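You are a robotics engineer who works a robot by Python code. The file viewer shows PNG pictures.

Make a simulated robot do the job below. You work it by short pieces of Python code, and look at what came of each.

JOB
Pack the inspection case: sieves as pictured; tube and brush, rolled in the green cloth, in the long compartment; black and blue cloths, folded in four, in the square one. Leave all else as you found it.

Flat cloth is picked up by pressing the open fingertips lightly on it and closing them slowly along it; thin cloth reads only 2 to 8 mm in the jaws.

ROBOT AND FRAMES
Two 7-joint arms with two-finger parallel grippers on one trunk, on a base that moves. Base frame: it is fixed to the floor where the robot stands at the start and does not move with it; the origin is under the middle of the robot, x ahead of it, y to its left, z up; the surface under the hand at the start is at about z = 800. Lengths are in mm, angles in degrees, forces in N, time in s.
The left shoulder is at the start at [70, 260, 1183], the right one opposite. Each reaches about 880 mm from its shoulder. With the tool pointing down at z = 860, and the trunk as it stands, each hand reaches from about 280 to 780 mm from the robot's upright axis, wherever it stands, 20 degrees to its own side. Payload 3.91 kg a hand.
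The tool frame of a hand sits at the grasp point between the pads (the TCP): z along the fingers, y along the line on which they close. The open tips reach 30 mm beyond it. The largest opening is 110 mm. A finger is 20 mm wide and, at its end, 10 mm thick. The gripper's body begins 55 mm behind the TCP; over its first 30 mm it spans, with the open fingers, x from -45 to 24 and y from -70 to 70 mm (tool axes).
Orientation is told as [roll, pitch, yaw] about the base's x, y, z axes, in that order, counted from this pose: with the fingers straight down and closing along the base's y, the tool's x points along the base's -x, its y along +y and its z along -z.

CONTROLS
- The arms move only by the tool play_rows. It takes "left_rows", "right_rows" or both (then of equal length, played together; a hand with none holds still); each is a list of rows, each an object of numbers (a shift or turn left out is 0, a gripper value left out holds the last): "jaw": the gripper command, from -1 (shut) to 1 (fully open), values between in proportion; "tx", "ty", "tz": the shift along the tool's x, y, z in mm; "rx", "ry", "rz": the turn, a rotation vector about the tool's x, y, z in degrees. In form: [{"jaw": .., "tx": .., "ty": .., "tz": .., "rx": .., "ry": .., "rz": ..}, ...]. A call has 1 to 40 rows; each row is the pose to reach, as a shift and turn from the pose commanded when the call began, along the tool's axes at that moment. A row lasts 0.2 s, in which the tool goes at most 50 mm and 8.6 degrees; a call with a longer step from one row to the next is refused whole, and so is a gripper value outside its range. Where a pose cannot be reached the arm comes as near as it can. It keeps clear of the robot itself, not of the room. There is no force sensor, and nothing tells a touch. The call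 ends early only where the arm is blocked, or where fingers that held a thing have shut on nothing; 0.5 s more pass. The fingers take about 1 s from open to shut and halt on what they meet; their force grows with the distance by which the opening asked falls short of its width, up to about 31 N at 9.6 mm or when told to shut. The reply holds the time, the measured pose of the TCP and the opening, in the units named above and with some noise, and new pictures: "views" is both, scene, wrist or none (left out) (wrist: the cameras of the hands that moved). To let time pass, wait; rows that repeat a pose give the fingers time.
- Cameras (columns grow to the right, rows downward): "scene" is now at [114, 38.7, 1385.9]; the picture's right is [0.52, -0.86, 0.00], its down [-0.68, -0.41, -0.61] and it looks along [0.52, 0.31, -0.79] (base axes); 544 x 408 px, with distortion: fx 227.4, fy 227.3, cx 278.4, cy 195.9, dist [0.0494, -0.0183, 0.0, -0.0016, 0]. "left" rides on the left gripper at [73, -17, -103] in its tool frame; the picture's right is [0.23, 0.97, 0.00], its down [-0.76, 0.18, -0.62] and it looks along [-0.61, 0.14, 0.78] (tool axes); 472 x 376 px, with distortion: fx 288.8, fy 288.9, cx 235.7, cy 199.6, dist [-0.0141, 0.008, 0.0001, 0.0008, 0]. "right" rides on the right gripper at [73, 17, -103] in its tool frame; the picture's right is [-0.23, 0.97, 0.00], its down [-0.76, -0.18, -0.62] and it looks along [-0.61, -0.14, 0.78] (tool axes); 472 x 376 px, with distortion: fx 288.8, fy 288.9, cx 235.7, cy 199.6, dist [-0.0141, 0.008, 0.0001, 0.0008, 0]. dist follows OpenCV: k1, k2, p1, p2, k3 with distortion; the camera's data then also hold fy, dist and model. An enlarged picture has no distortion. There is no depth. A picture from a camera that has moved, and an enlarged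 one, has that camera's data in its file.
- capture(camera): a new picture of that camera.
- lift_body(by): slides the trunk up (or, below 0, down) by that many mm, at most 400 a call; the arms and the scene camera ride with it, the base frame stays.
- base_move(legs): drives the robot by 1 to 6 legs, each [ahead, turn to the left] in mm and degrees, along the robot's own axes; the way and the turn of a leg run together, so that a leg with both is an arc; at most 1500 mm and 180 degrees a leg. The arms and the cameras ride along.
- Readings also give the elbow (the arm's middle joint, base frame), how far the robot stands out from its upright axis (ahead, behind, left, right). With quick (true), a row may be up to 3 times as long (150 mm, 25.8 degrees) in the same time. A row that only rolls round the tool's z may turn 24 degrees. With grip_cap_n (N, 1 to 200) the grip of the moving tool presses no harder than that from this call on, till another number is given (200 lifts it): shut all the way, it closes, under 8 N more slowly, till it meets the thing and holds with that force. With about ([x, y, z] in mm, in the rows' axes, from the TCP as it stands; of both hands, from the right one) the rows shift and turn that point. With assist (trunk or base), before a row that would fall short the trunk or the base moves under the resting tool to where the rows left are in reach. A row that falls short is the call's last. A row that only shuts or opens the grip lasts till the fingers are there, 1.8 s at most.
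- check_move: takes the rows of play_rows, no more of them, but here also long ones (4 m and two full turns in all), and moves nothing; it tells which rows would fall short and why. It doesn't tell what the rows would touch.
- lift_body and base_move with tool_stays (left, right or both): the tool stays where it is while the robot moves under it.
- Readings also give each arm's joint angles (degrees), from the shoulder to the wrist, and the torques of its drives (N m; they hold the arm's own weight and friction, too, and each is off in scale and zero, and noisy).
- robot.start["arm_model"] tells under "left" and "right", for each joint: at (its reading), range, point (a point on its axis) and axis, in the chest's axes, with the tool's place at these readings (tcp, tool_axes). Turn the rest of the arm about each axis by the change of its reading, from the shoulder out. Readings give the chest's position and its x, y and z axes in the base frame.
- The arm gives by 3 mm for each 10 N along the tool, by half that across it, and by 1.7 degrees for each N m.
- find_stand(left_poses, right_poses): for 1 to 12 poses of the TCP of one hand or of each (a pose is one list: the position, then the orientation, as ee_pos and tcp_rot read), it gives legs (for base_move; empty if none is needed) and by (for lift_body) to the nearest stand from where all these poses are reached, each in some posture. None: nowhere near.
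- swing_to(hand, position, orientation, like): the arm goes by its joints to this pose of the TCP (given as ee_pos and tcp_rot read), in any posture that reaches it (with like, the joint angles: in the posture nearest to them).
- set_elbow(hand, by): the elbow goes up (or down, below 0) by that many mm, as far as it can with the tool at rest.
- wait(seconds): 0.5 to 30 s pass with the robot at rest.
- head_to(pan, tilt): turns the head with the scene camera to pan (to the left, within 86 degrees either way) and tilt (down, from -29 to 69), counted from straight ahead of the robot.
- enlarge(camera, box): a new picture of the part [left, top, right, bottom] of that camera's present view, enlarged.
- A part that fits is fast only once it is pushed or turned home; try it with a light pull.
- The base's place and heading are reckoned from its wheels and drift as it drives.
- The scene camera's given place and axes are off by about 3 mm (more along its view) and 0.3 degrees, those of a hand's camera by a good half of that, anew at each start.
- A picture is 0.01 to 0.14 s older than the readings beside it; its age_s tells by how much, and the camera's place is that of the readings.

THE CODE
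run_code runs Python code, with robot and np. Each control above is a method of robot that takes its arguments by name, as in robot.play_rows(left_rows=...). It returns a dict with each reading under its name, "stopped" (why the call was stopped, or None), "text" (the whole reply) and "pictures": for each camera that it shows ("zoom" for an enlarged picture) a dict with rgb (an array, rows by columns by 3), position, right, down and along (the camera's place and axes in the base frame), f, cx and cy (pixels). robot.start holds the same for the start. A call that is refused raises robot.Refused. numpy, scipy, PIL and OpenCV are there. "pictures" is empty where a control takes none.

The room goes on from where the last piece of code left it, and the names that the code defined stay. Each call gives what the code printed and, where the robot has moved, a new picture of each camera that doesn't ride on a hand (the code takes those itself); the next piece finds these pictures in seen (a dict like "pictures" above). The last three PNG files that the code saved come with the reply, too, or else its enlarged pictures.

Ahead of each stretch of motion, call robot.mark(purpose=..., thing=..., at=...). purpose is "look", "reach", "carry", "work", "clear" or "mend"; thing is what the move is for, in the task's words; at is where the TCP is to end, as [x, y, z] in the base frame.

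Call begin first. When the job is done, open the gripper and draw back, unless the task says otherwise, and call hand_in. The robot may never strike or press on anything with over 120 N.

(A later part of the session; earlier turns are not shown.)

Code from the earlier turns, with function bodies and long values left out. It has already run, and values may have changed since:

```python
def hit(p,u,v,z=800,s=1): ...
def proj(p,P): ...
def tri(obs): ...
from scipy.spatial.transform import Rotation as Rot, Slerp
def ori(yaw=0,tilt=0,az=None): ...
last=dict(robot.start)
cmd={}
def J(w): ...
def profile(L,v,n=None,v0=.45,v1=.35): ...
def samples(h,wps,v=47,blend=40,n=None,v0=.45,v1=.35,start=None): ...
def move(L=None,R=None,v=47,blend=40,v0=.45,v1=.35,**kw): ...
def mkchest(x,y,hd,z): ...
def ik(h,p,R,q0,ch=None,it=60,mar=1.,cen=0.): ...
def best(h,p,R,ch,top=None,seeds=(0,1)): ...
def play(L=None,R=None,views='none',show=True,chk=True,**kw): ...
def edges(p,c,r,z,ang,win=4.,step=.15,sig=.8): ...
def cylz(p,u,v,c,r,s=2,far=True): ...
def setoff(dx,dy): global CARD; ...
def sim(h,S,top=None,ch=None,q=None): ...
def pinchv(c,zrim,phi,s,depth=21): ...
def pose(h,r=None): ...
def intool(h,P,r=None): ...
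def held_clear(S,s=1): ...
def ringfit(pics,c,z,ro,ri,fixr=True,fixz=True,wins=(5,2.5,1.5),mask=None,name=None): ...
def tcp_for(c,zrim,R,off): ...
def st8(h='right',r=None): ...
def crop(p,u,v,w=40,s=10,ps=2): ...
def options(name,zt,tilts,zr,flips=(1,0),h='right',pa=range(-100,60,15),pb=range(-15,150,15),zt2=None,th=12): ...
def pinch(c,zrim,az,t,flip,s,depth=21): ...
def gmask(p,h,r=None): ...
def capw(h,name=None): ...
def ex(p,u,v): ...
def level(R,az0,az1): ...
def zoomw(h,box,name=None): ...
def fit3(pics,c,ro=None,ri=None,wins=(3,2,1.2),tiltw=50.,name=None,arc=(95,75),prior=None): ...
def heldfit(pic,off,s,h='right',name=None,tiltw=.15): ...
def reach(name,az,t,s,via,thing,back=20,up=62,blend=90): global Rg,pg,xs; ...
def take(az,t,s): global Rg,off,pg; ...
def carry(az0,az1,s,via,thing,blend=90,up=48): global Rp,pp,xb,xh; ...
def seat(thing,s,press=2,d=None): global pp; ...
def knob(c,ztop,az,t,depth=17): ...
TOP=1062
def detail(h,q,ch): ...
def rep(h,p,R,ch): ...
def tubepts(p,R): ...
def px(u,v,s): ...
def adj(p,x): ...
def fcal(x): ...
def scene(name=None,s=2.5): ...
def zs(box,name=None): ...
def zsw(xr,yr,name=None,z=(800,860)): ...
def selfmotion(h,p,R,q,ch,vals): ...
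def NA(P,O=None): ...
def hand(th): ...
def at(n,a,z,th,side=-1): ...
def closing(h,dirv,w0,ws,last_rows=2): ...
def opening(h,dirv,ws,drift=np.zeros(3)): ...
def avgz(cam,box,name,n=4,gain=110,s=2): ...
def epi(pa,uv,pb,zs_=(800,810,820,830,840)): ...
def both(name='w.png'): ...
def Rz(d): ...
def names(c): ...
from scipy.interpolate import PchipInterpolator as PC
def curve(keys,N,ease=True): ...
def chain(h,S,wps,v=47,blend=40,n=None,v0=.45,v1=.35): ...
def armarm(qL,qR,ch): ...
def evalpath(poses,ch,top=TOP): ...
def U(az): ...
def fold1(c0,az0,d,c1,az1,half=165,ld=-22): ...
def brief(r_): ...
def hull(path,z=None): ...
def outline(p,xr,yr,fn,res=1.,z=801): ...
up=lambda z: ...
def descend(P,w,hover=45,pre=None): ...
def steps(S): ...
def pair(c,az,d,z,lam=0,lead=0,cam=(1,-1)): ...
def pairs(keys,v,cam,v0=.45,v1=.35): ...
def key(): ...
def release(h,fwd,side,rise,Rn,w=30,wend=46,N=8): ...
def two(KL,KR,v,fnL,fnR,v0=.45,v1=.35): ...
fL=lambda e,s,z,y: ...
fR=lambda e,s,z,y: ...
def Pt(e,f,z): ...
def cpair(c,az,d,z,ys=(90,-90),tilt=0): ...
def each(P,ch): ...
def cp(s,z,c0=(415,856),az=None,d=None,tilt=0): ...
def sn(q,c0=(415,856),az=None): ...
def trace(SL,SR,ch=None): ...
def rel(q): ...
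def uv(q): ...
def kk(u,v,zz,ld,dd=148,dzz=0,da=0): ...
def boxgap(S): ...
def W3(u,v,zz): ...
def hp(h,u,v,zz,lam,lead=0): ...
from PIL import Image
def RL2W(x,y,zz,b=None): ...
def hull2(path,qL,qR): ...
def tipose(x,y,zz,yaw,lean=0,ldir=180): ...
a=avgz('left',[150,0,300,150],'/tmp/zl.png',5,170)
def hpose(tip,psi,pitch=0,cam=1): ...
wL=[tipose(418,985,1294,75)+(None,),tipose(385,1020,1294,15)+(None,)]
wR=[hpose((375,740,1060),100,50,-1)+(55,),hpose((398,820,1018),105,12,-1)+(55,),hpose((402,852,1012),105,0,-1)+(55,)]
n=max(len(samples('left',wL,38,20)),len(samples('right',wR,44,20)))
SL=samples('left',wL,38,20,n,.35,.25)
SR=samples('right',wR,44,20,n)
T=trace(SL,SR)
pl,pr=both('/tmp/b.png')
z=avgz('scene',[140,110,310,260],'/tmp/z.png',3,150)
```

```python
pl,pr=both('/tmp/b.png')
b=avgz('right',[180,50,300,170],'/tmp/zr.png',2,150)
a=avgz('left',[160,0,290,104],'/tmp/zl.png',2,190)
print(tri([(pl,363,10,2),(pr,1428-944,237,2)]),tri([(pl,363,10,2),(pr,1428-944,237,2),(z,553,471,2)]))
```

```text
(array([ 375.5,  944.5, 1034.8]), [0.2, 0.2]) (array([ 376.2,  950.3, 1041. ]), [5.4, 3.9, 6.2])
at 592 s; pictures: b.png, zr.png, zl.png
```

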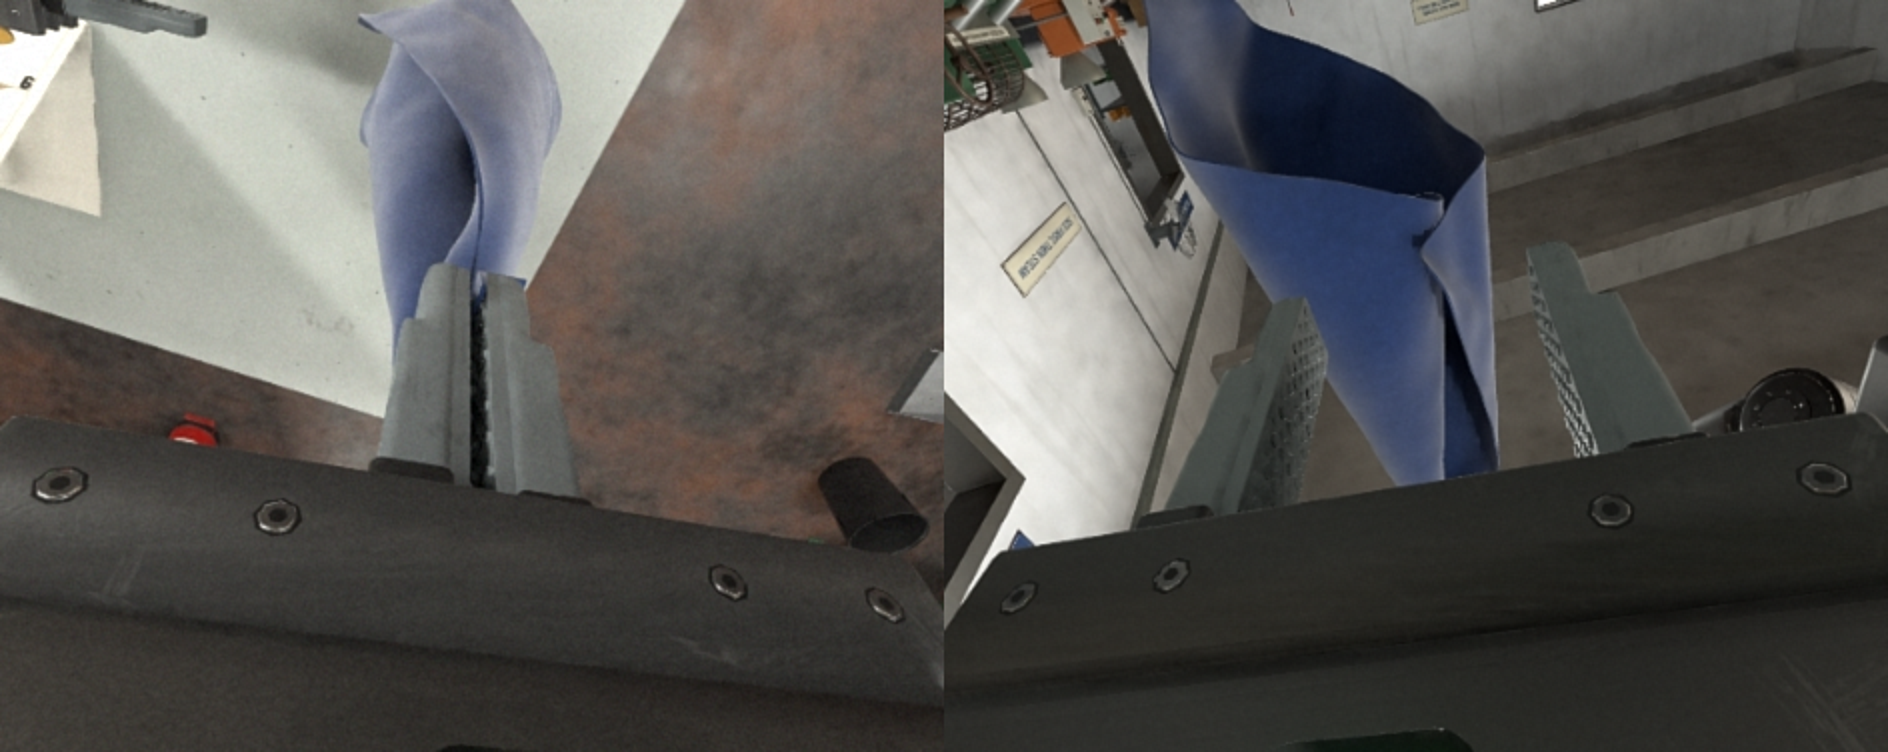

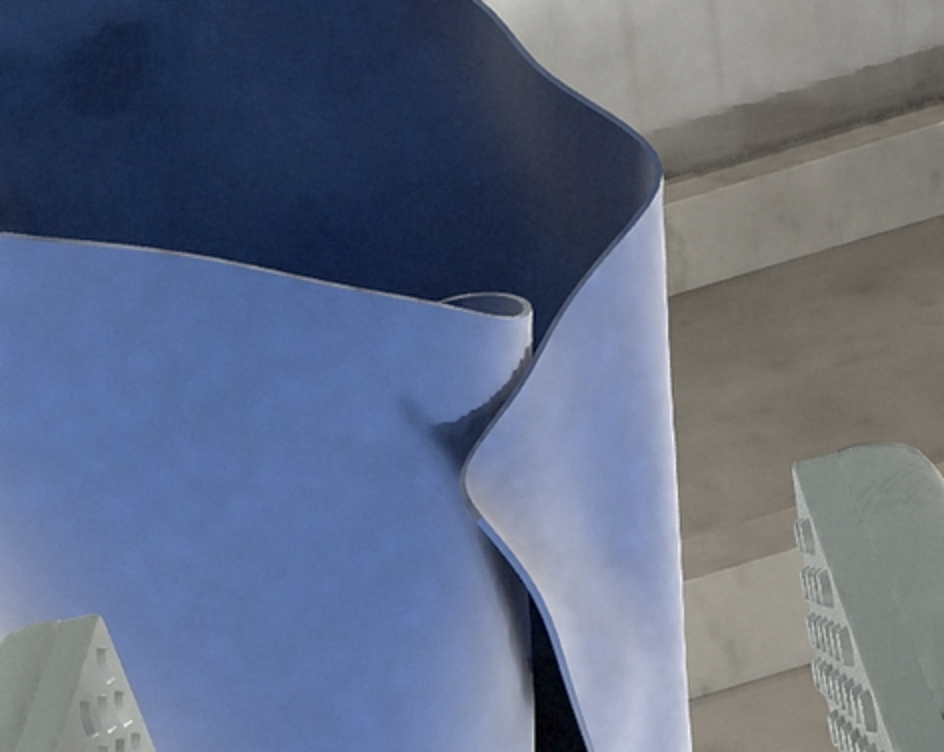

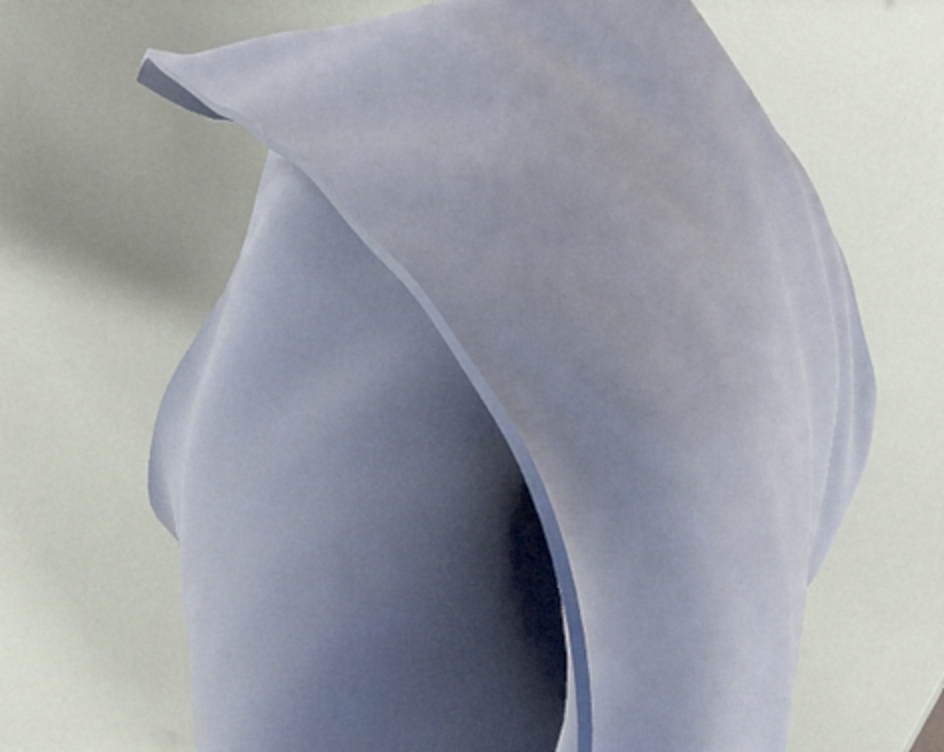

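```python
print('corner',tri([(a,148,52,2),(b,480,520,2)]),'bend',tri([(a,137,80,2),(b,465,480,2)]))
for u,v in [(270,152),(245,240),(190,345),(150,470)]:
    out=[]
    for zz in (980,1000,1020,1040):
        q=hit(a,u,v,zz,2); out.append((q.round().tolist(),(proj(pr,q[None])[0]*2+[944,0]).round().tolist()))
    print(out)
for u,v in [(232,120),(320,190),(420,290)]:
    out=[]
    for zz in (1060,1080,1100,1130):
        q=hit(a,u,v,zz,2); out.append((q.round().tolist(),(proj(b,q[None])[0]*2).round().tolist()))
    print('edgeA',out)
```

```text
corner (array([ 377.5,  945.4, 1047.2]), [1.3, 1.3]) bend (array([ 380.6,  944.4, 1040.7]), [0.8, 0.8])
[([390.0, 964.0, 980.0], [1347.0, 98.0]), ([387.0, 965.0, 1000.0], [1369.0, 149.0]), ([384.0, 966.0, 1020.0], [1389.0, 194.0]), ([381.0, 967.0, 1040.0], [1406.0, 234.0])]
[([406.0, 965.0, 980.0], [1309.0, 110.0]), ([402.0, 966.0, 1000.0], [1334.0, 159.0]), ([398.0, 967.0, 1020.0], [1357.0, 203.0]), ([394.0, 968.0, 1040.0], [1378.0, 243.0])]
[([427.0, 963.0, 980.0], [1255.0, 128.0]), ([422.0, 964.0, 1000.0], [1286.0, 176.0]), ([418.0, 965.0, 1020.0], [1314.0, 219.0]), ([413.0, 966.0, 1040.0], [1339.0, 258.0])]
[([452.0, 964.0, 980.0], [1191.0, 147.0]), ([446.0, 965.0, 1000.0], [1229.0, 194.0]), ([440.0, 966.0, 1020.0], [1262.0, 235.0]), ([434.0, 967.0, 1040.0], [1293.0, 272.0])]
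edgeA [([376.0, 961.0, 1060.0], [486.0, 552.0]), ([373.0, 962.0, 1080.0], [530.0, 657.0]), ([370.0, 963.0, 1100.0], [570.0, 753.0]), ([365.0, 965.0, 1130.0], [624.0, 881.0])]
edgeA [([378.0, 976.0, 1060.0], [446.0, 518.0]), ([375.0, 977.0, 1080.0], [492.0, 622.0]), ([372.0, 977.0, 1100.0], [534.0, 718.0]), ([367.0, 978.0, 1130.0], [592.0, 847.0])]
edgeA [([384.0, 996.0, 1060.0], [386.0, 484.0]), ([380.0, 995.0, 1080.0], [436.0, 586.0]), ([376.0, 994.0, 1100.0], [482.0, 681.0]), ([371.0, 994.0, 1130.0], [544.0, 811.0])]
at 592 s; pictures: none, as the robot has not moved
```

```python
CA=np.array([378,945,1047.]); PSI=114
wR=[hpose(CA-U(PSI)*50+up(-4),PSI-3,0,-1)+(36,),hpose(CA-U(PSI)*12-U(PSI-90)*3,PSI,0,-1)+(34,)]
robot.mark(purpose='reach',thing='blue cloth',at=list(np.round(wR[-1][0])))
print(sim('right',samples('right',wR+[hpose(CA+U(PSI)*25,PSI,0,-1)+(34,)],25,15),TOP))
r=move(R=wR,v=25,blend=15)
import time
for i in range(3):
    pr=capw('right'); Image.fromarray(pr['rgb'][60:230,130:340]).resize((630,510),Image.LANCZOS).save(f'/tmp/t{i}.png'); time.sleep(.25)
I=Image.new('RGB',(1890,510))
for i in range(3): I.paste(Image.open(f'/tmp/t{i}.png'),(630*i,0))
I.save('/tmp/zr.png')
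a=avgz('left',[130,0,260,104],'/tmp/zl.png',1,190)
z=avgz('scene',[190,160,290,235],'/tmp/z.png',1,170)
```

```text
{'card': 122, 'stack': 249, 'stackH': 550, 'low': 60, 'chest': 226, 'margin': 33, 'err': np.float64(0.2), 'q': [57, 10, -100, 70, -5, 48, 50]}
t 593.6 stopped None
  left [384.6, 1020.2, 1324.7] [0.0, -0.3, 14.7] w 2.6 elb [248.0, 1218.0, 1661.0] q [140.8, 27.2, -124.4, 122.5, -59.6, 32.8, -166.1]
  right [391.6, 906.3, 1047.5] [-151.9, -89.8, -94.0] w 34.8 elb [344.0, 490.0, 1196.0] q [57.3, 13.6, -99.5, 71.3, -6.1, 50.9, 49.4]
  chest [-45.9, 800.7, 1402.7] base [-46.9, 802.1, 1.2]
at 594 s; pictures: scene, zr.png, zl.png, z.png
```

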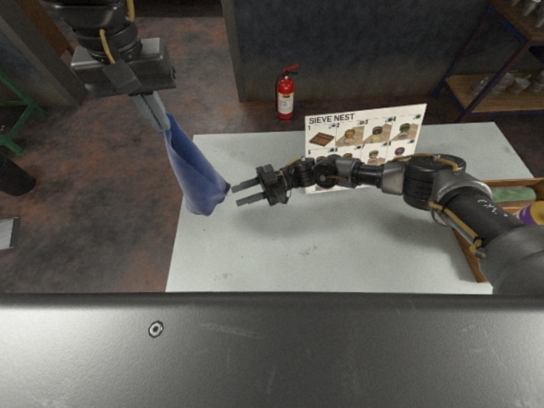

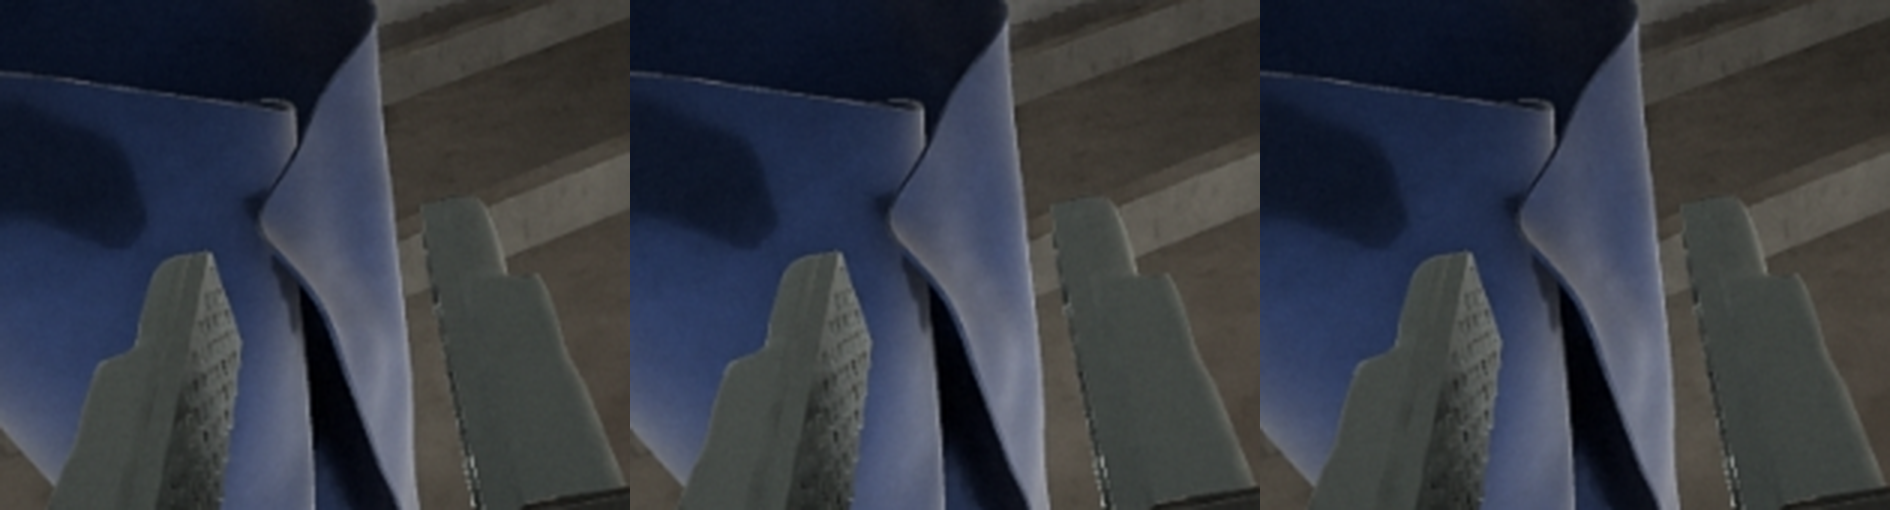

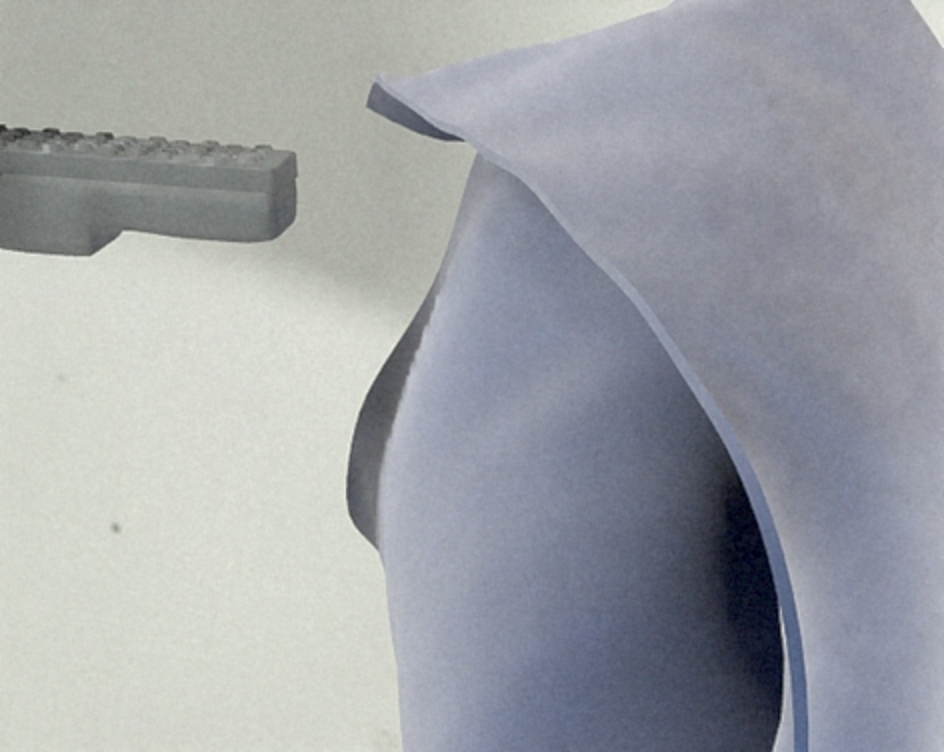

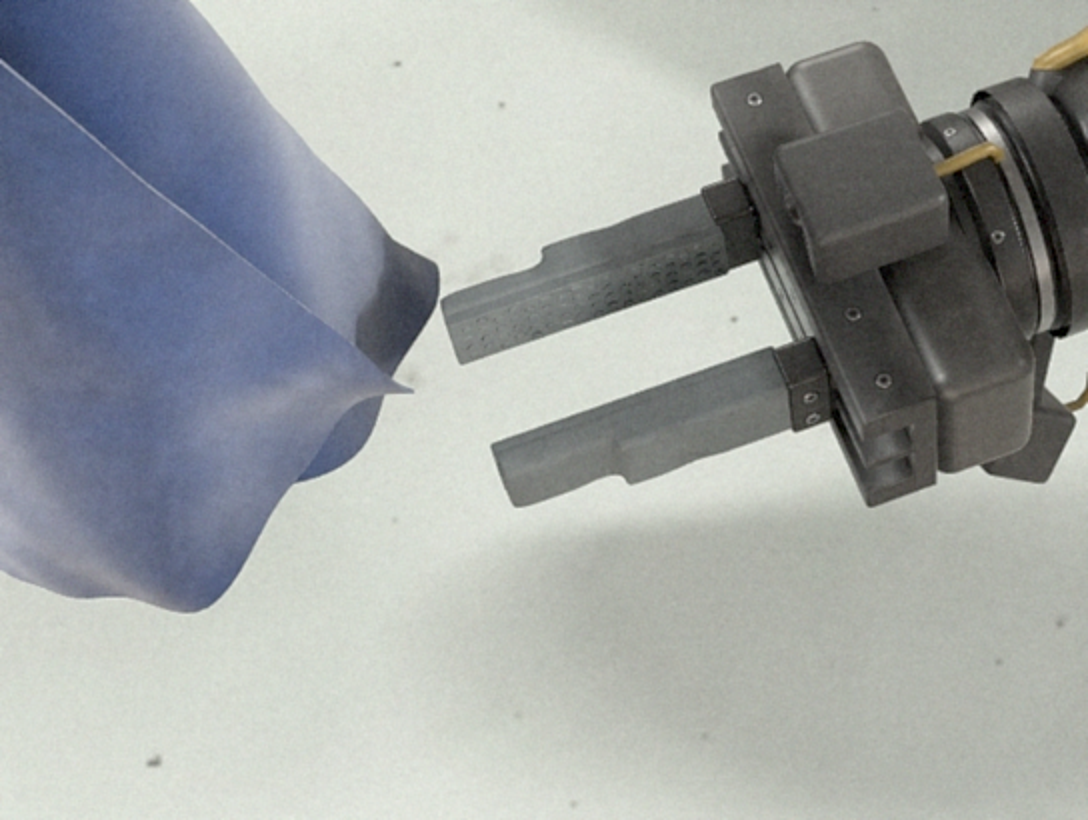

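```python
q,e=tri([(a,378,76,2),(pr,130+272/3,60+252/3,1)]); print(q,e)
q2,e=tri([(a,367,105,2),(pr,130+259/3,60+220/3,1)]); print(q2,e)
tipT=q+U(PSI)*22-U(PSI-90)*1+up(-2); print(tipT)
Pq=hpose(tipT,PSI,0,-1); p0,R0_=cmd['right']
S=[(p0+(Pq[0]-p0)*f,Pq[1],J(w)) for f,w in ((.3,34),(.6,32),(.85,29),(1,26),(1,18),(1,10),(1,0),(1,0),(1,0))]
robot.mark(purpose='reach',thing='blue cloth',at=list(np.round(Pq[0])))
r=play(R=S)
a=avgz('left',[130,0,260,104],'/tmp/zl.png',1,190)
b=avgz('right',[160,60,320,188],'/tmp/zr.png',2,150)
z=avgz('scene',[190,160,290,235],'/tmp/z.png',1,170)
```

```text
[ 380.   948.5 1047.3] [2.0, 2.0]
[ 383.2  947.3 1040. ] [0.3, 0.3]
[ 370.1  968.2 1045.3]
t 601.2 stopped None
  left [384.6, 1020.1, 1324.7] [0.0, -0.3, 14.7] w 2.6 elb [248.0, 1218.0, 1661.0] q [140.8, 27.3, -124.4, 122.5, -59.6, 32.8, -166.1]
  right [381.8, 941.3, 1045.6] [-170.5, -89.8, -75.5] w 1.9 elb [343.0, 518.0, 1189.0] q [56.3, 9.3, -99.0, 69.1, -6.5, 48.7, 49.2]
  chest [-45.9, 800.5, 1402.7] base [-46.9, 802.1, 1.2]
at 601 s; pictures: scene, zl.png, zr.png, z.png
```

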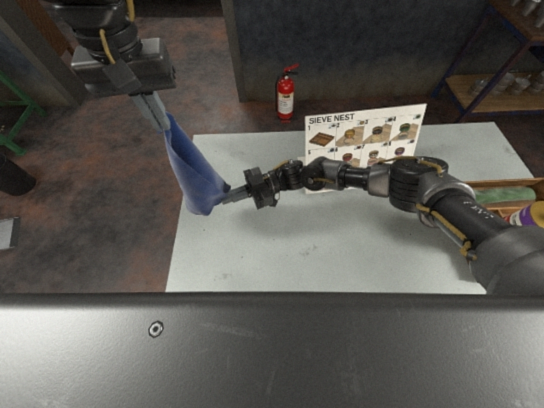

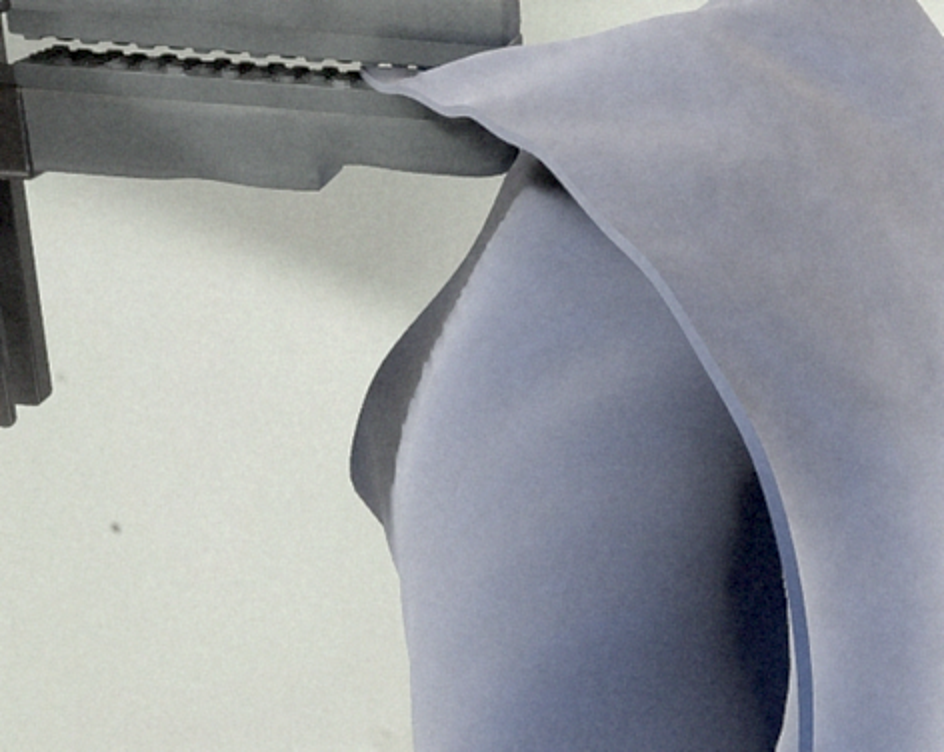

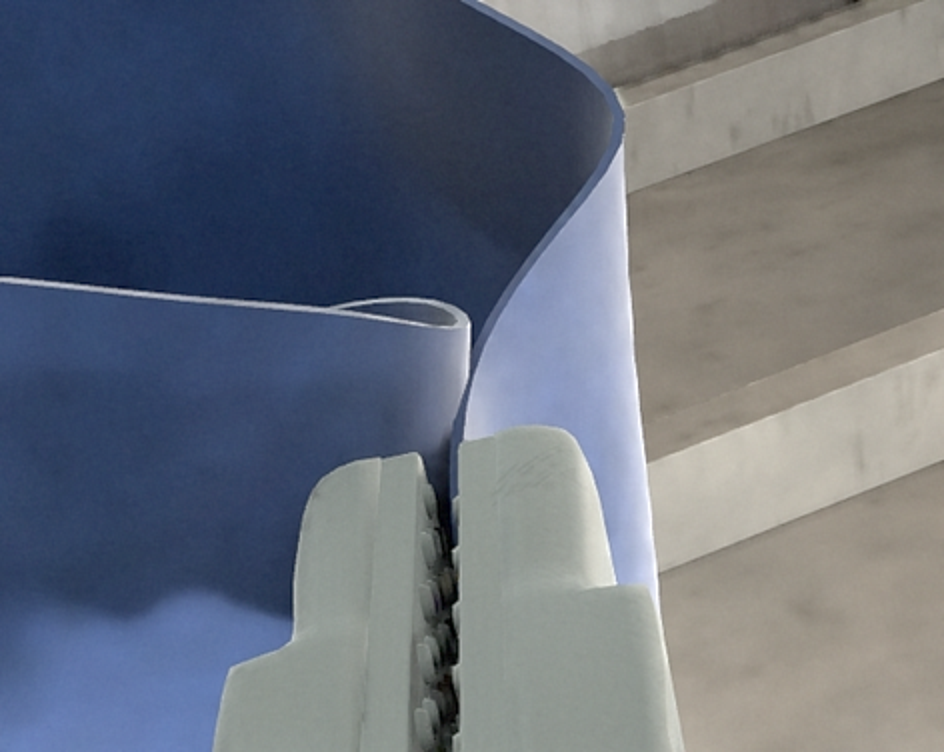

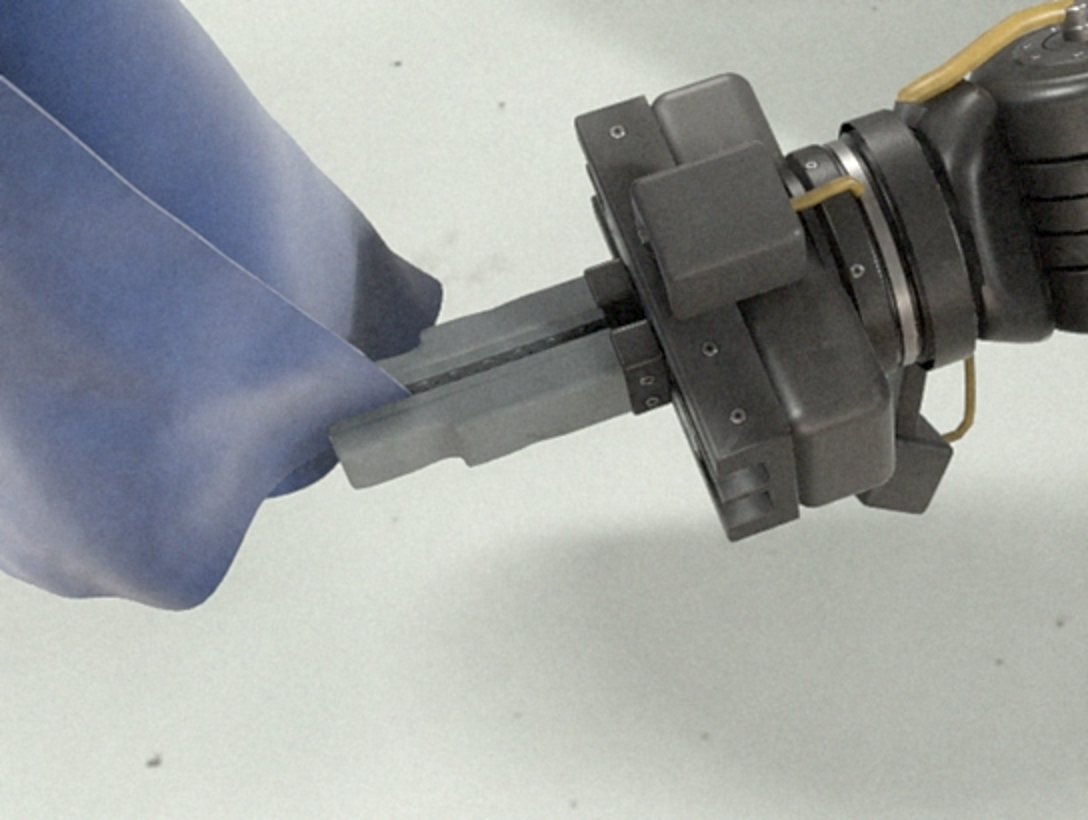

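```python
Pc,Rc_=cmd['right']; cornerT=Rc_.T@(np.array([380,948.,1051])-Pc); print('corner in tool',cornerT)
E0=np.array([350,878,0.]); AB=112.
def bl(s,zL,zR=None,tL=0,tR=0,dL=103,dR=152,lam=14,dyaw=0,az=None,c0=None):
    "left pinch tips and right held corner; t>0: wrist leans away from the robot"
    az=AB if az is None else az; c_=(E0 if c0 is None else c0)+U(az-90)*s; e=U(az); zR=zL if zR is None else zR
    A_=Rot.from_rotvec(e*np.radians(tL)).as_matrix()@ori(az-90+dyaw)
    B_=Rot.from_rotvec(e*np.radians(tR)).as_matrix()@Rot.from_rotvec(U(az-90)*np.radians(lam)).as_matrix()@ori(az)
    return (c_+e*dL+up(zL)-30*A_[:,2],A_),(c_-e*dR+up(zR)-B_@cornerT,B_)
H=bl(-20,1245,dyaw=8)
print(H[0][0],H[1][0],H[1][1][:,2])
def rc(corner,pitch,psi=PSI):
    R_=hpose((0,0,0),psi,pitch,-1)[1]; return (np.array(corner,float)-R_@cornerT,R_,None)
wR=[rc((385,890,1085),18),rc((390,815,1150),45,113),(H[1][0],H[1][1],None)]
wL=[tipose(352,998,1285,22)+(None,),tipose(322,982,1268,26)+(None,),H[0]+(None,)]
SR=samples('right',wR,36,40); SL=samples('left',wL,36,40,len(SR))
print([round(np.linalg.norm(a_[0]+30*a_[1][:,2]-b_[0]-b_[1]@cornerT)) for a_,b_ in zip(SL,SR)])
T=trace(SL,SR); print([o[0] for o in T],T[-1],sim('left',SL,TOP),sim('right',SR,TOP))
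ch2=mkchest(*last['robot x, y, heading'],1305)
for s_,zz,dy in [(-20,1150,8),(60,1030,10),(175,925,14),(80,885,6),(0,803,0)]:
    P_=bl(s_,zz,zz+(15 if zz<810 else 0),dyaw=dy,tR=-25 if zz<890 else 0); o=[]
    for i,h in enumerate(('left','right')):
        b_=best(h,*P_[i],ch2,TOP); o.append(None if b_[1] is None else (b_[1].round().astype(int).tolist(),round(b_[2]['card']),round(b_[2]['chest'])))
    print(s_,zz,o)
```

```text
corner in tool [-5.7 -0.8  7.5]
[ 292.9  966.  1275. ] [ 390.4  722.5 1250.9] [-0.1  0.2 -1. ]
[250, 242, 236, 230, 224, 220, 217, 217, 219, 223, 230, 241, 250, 255]
[286, 271, 256, 241, 225, 211, 197, 185, 174, 165, 160, 158, 160, 161] (161, np.float64(0.0), np.float64(0.2), [137, 21, -116, 141, -52, 22, -124], [118, 22, -108, 118, -57, 23, 80]) {'card': 467, 'stack': 841, 'stackH': 800, 'low': 479, 'chest': 120, 'margin': 3, 'err': np.float64(0.2), 'q': [137, 21, -116, 141, -52, 22, -124]} {'card': 146, 'stack': 308, 'stackH': 511, 'low': 98, 'chest': 228, 'margin': 26, 'err': np.float64(0.2), 'q': [118, 22, -108, 118, -57, 23, 80]}
-20 1150 [None, ([118, 23, -107, 118, -58, 23, 79], 265, 229)]
60 1030 [None, ([101, 15, -111, 97, -59, 15, 63], 143, 283)]
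175 925 [None, ([86, -4, -115, 45, -60, 26, 35], 35, 291)]
80 885 [None, ([72, 23, -101, 98, -45, -27, 39], 94, 272)]
0 803 [None, ([60, 29, -101, 105, -36, -38, 29], 123, 207)]
at 601 s; pictures: none, as the robot has not moved
```

```python
E0=np.array([362,895,0.]); AB=110.
def blpath(keys,v,v0=.45,v1=.35):
    K=np.array(keys,float); Q=PC(np.arange(len(K)),K)(np.linspace(0,len(K)-1,50*len(K))); L_,R_=[],[]
    for k in Q:
        a_,b_=bl(*k); L_.append(a_+(-1.,)); R_.append(b_+(-1.,))
    ds=[max(max(np.linalg.norm(S[i+1][0]-S[i][0]),5.8*np.degrees(Rot.from_matrix(S[i][1].T@S[i+1][1]).magnitude())) for S in (L_,R_)) for i in range(len(Q)-1)]
    s=np.r_[0,np.cumsum(ds)]; idx=np.minimum(np.searchsorted(s,profile(s[-1],v,None,v0,v1)*s[-1]-1e-6),len(Q)-1); idx[-1]=len(Q)-1
    return [L_[i] for i in idx],[R_[i] for i in idx]
H=bl(-15,1245,dyaw=6)
wR=[rc((388,885,1085),18),rc((398,812,1150),45,113),(H[1][0],H[1][1],None)]
wL=[tipose(362,1005,1285,20)+(None,),tipose(338,996,1268,23)+(None,),H[0]+(None,)]
SR=samples('right',wR,34,40); SL=samples('left',wL,34,40,len(SR))
print([round(np.linalg.norm(a_[0]+30*a_[1][:,2]-b_[0]-b_[1]@cornerT)) for a_,b_ in zip(SL,SR)])
T=trace(SL,SR); print(T[-1],sim('right',SR,TOP))
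Kf=[(-15,1147,1147,0,0,103,152,14,6),(40,1050,1050,0,5,103,152,14,8),(175,925,925,0,10,103,152,10,14),(80,885,890,0,-15,103,152,8,6),(0,803,825,0,-30,103,152,5,0)]
A_,B_=blpath(Kf,40)
print(sim('left',A_,TOP,ch2,np.array(T[-1][3],float)),sim('right',B_,TOP,ch2,np.array(T[-1][4],float)))
q=np.array(T[-1][3],float)
for a_ in A_[::2]:
    q,e=ik('left',a_[0],a_[1],q,ch2,it=30,mar=2); print(q.round(),round(e,1))
```

```text
[250, 244, 239, 235, 230, 227, 225, 226, 226, 228, 231, 236, 244, 251, 255]
(161, np.float64(0.0), np.float64(0.2), [137, 24, -119, 139, -54, 23, -135], [117, 20, -108, 115, -57, 23, 81]) {'card': 145, 'stack': 307, 'stackH': 515, 'low': 98, 'chest': 234, 'margin': 27, 'err': np.float64(0.2), 'q': [117, 20, -108, 115, -57, 23, 81]}
{'card': 292, 'stack': 791, 'stackH': 774, 'low': 37, 'chest': 143, 'margin': 6, 'err': np.float64(0.2), 'q': [87, 16, -139, 114, -44, -21, -160]} {'card': 33, 'stack': 229, 'stackH': 466, 'low': -6, 'chest': 185, 'margin': 2, 'err': np.float64(6.1), 'q': [60, 23, -102, 106, -43, -54, 39]}
[ 134.   24. -121.  138.  -54.   19. -135.] 0.0
[ 124.   24. -126.  132.  -55.   10. -142.] 0.0
[ 115.   24. -131.  120.  -54.    6. -152.] 0.0
[ 108.   24. -134.  105.  -51.    8. -162.] 0.2
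[ 102.   22. -135.   98.  -48.    6. -165.] 0.0
[ 101.   22. -135.  107.  -48.   -1. -163.] 0.0
[  96.   20. -136.  114.  -47.  -11. -160.] 0.1
[  88.   16. -138.  115.  -45.  -20. -160.] 0.0
at 601 s; pictures: none, as the robot has not moved
```

```python
robot.mark(purpose='work',thing='blue cloth',at=list(np.round(H[1][0])))
r=play(L=SL,R=SR)
pl,pr=both('/tmp/b.png')
p=scene('/tmp/s.png',2.5)
```

```text
t 604.7 stopped None
  left [311.7, 986.8, 1275.6] [-0.1, -0.3, 25.7] w 2.6 elb [271.0, 1201.0, 1651.0] q [136.3, 24.7, -118.4, 139.2, -54.5, 22.1, -134.5]
  right [400.9, 740.0, 1252.1] [-0.2, -13.9, 110.0] w 1.9 elb [358.0, 452.0, 1572.0] q [119.0, 19.3, -109.9, 115.2, -54.7, 23.0, 81.6]
  chest [-46.0, 800.5, 1403.9] base [-46.9, 802.1, 1.2]
at 606 s; pictures: scene, b.png, s.png
```

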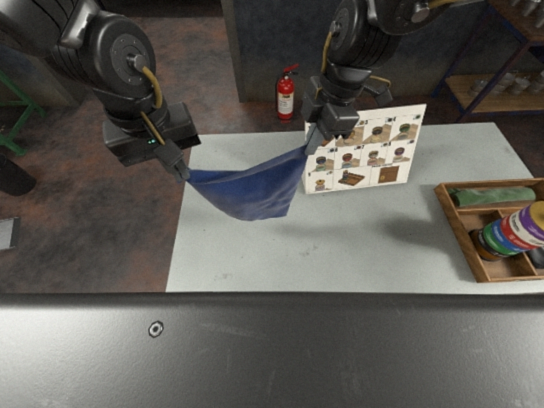

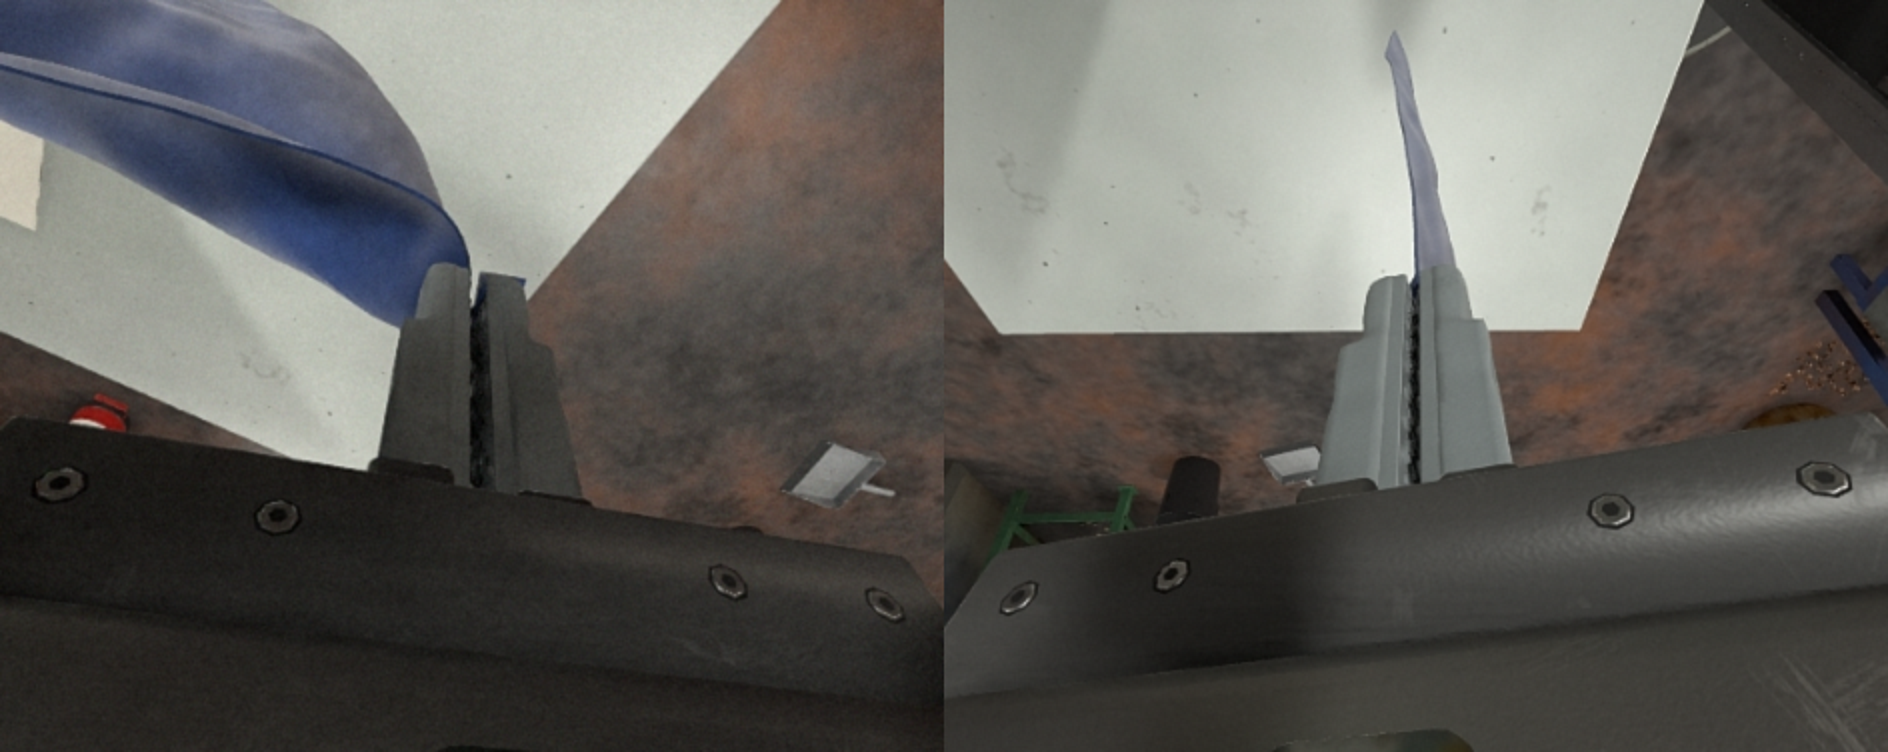

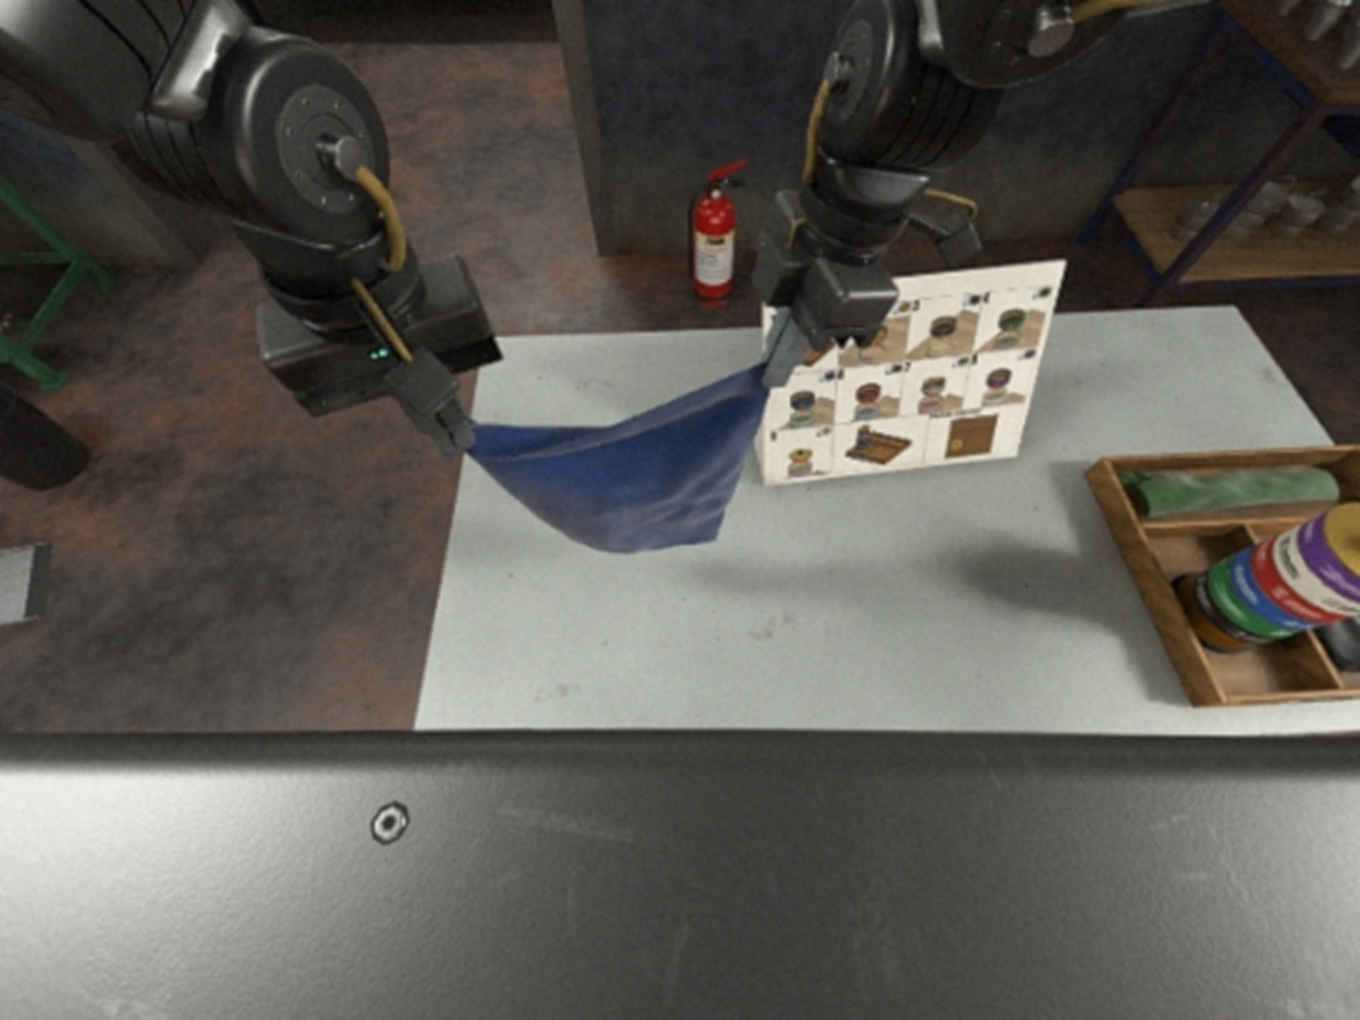

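```python
z=avgz('scene',[170,135,320,235],'/tmp/z.png',4,130)
a=avgz('left',[0,0,280,223],'/tmp/zl.png',3,170)
print(tri([(p,717,541,2.5),(pr,1394-944,33,2)]))
```

```text
(array([387.5, 789.4, 913.7]), [4.5, 4.5])
at 607 s; pictures: z.png, zl.png
```

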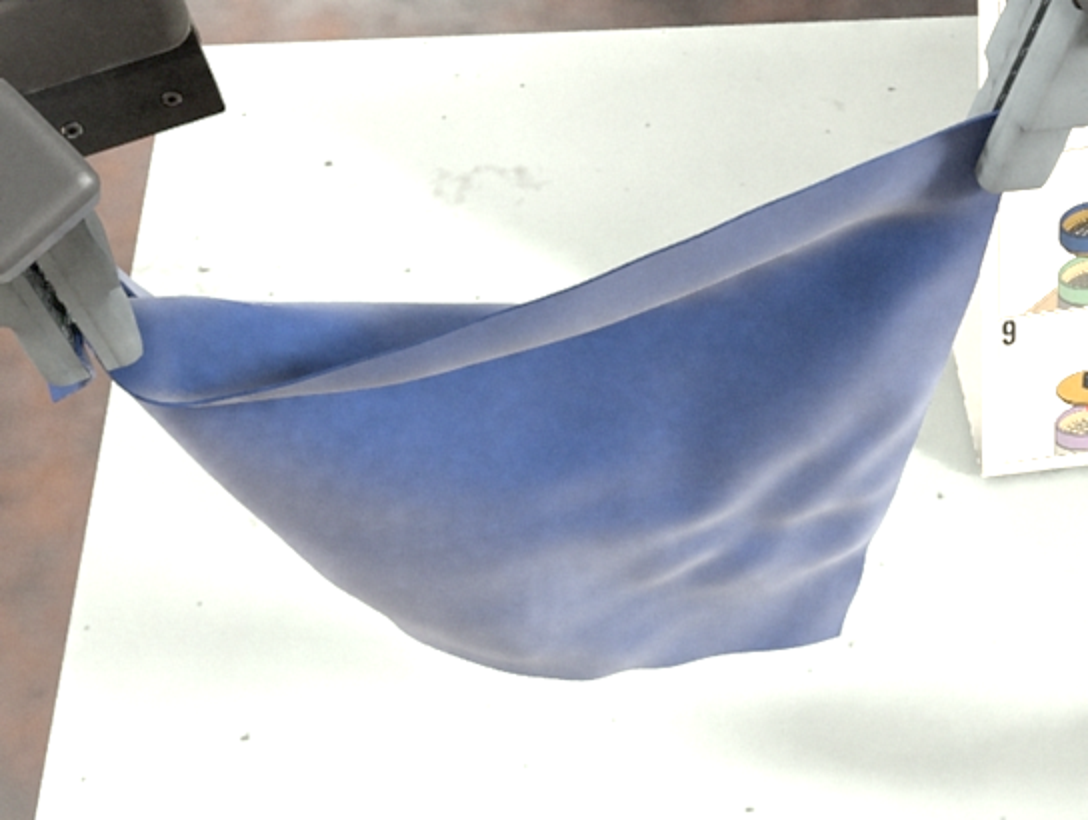

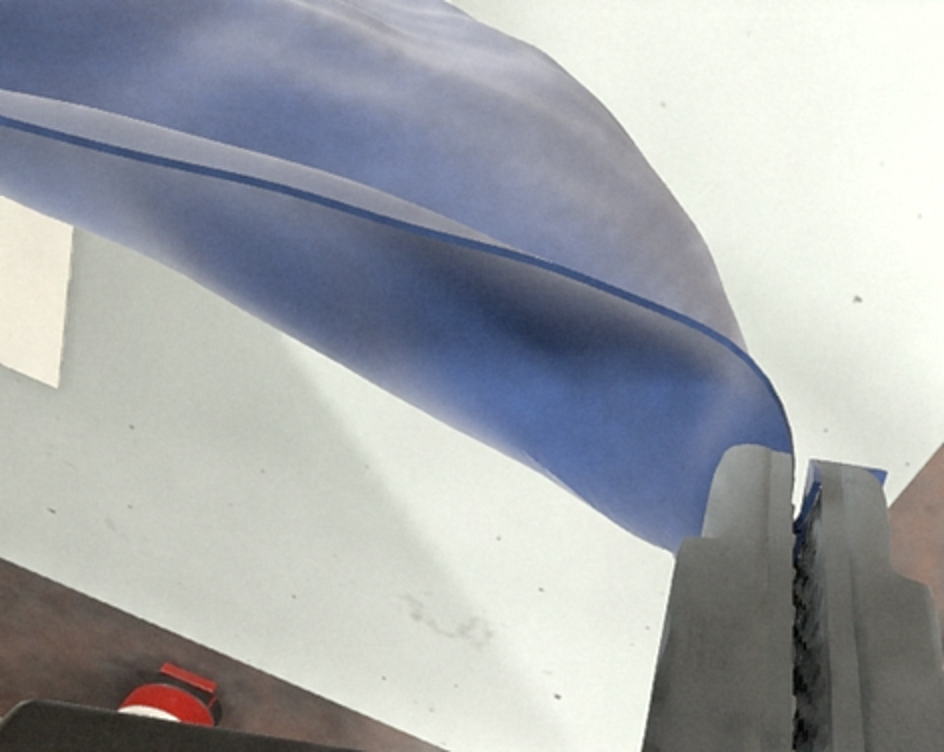

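```python
K=[(-15,1245,1245,0,0,103,152,14,6),(-18,1235,1232,25,0,106,153,14,18),(-20,1225,1220,50,0,108,154,14,26)]
SL,SR=blpath(K,40)
T=trace(SL,SR); print(len(SL),T[-1],min(o[0] for o in T),sim('left',SL,TOP))
robot.mark(purpose='work',thing='blue cloth',at=list(np.round(SL[-1][0])))
r=play(L=SL,R=SR)
pl,pr=both('/tmp/b.png')
p=scene('/tmp/s.png',2.5)
```

```text
10 (170, np.float64(0.1), np.float64(0.0), [117, 29, -128, 108, -52, 65, -144], [116, 19, -111, 116, -54, 19, 81]) 161 {'card': 403, 'stack': 861, 'stackH': 819, 'low': 380, 'chest': 144, 'margin': 7, 'err': np.float64(0.1), 'q': [117, 29, -128, 108, -52, 65, -144]}
t 609.0 stopped None
  left [327.5, 997.9, 1245.0] [27.2, 43.4, 56.7] w 2.6 elb [328.0, 1229.0, 1544.0] q [117.3, 28.7, -127.8, 108.2, -52.7, 64.9, -144.6]
  right [397.2, 736.2, 1226.8] [-0.1, -14.0, 110.0] w 1.9 elb [366.0, 450.0, 1555.0] q [116.2, 19.6, -110.9, 116.6, -54.2, 19.4, 81.5]
  chest [-46.0, 800.4, 1403.6] base [-46.9, 802.1, 1.2]
at 610 s; pictures: scene, b.png, s.png
```

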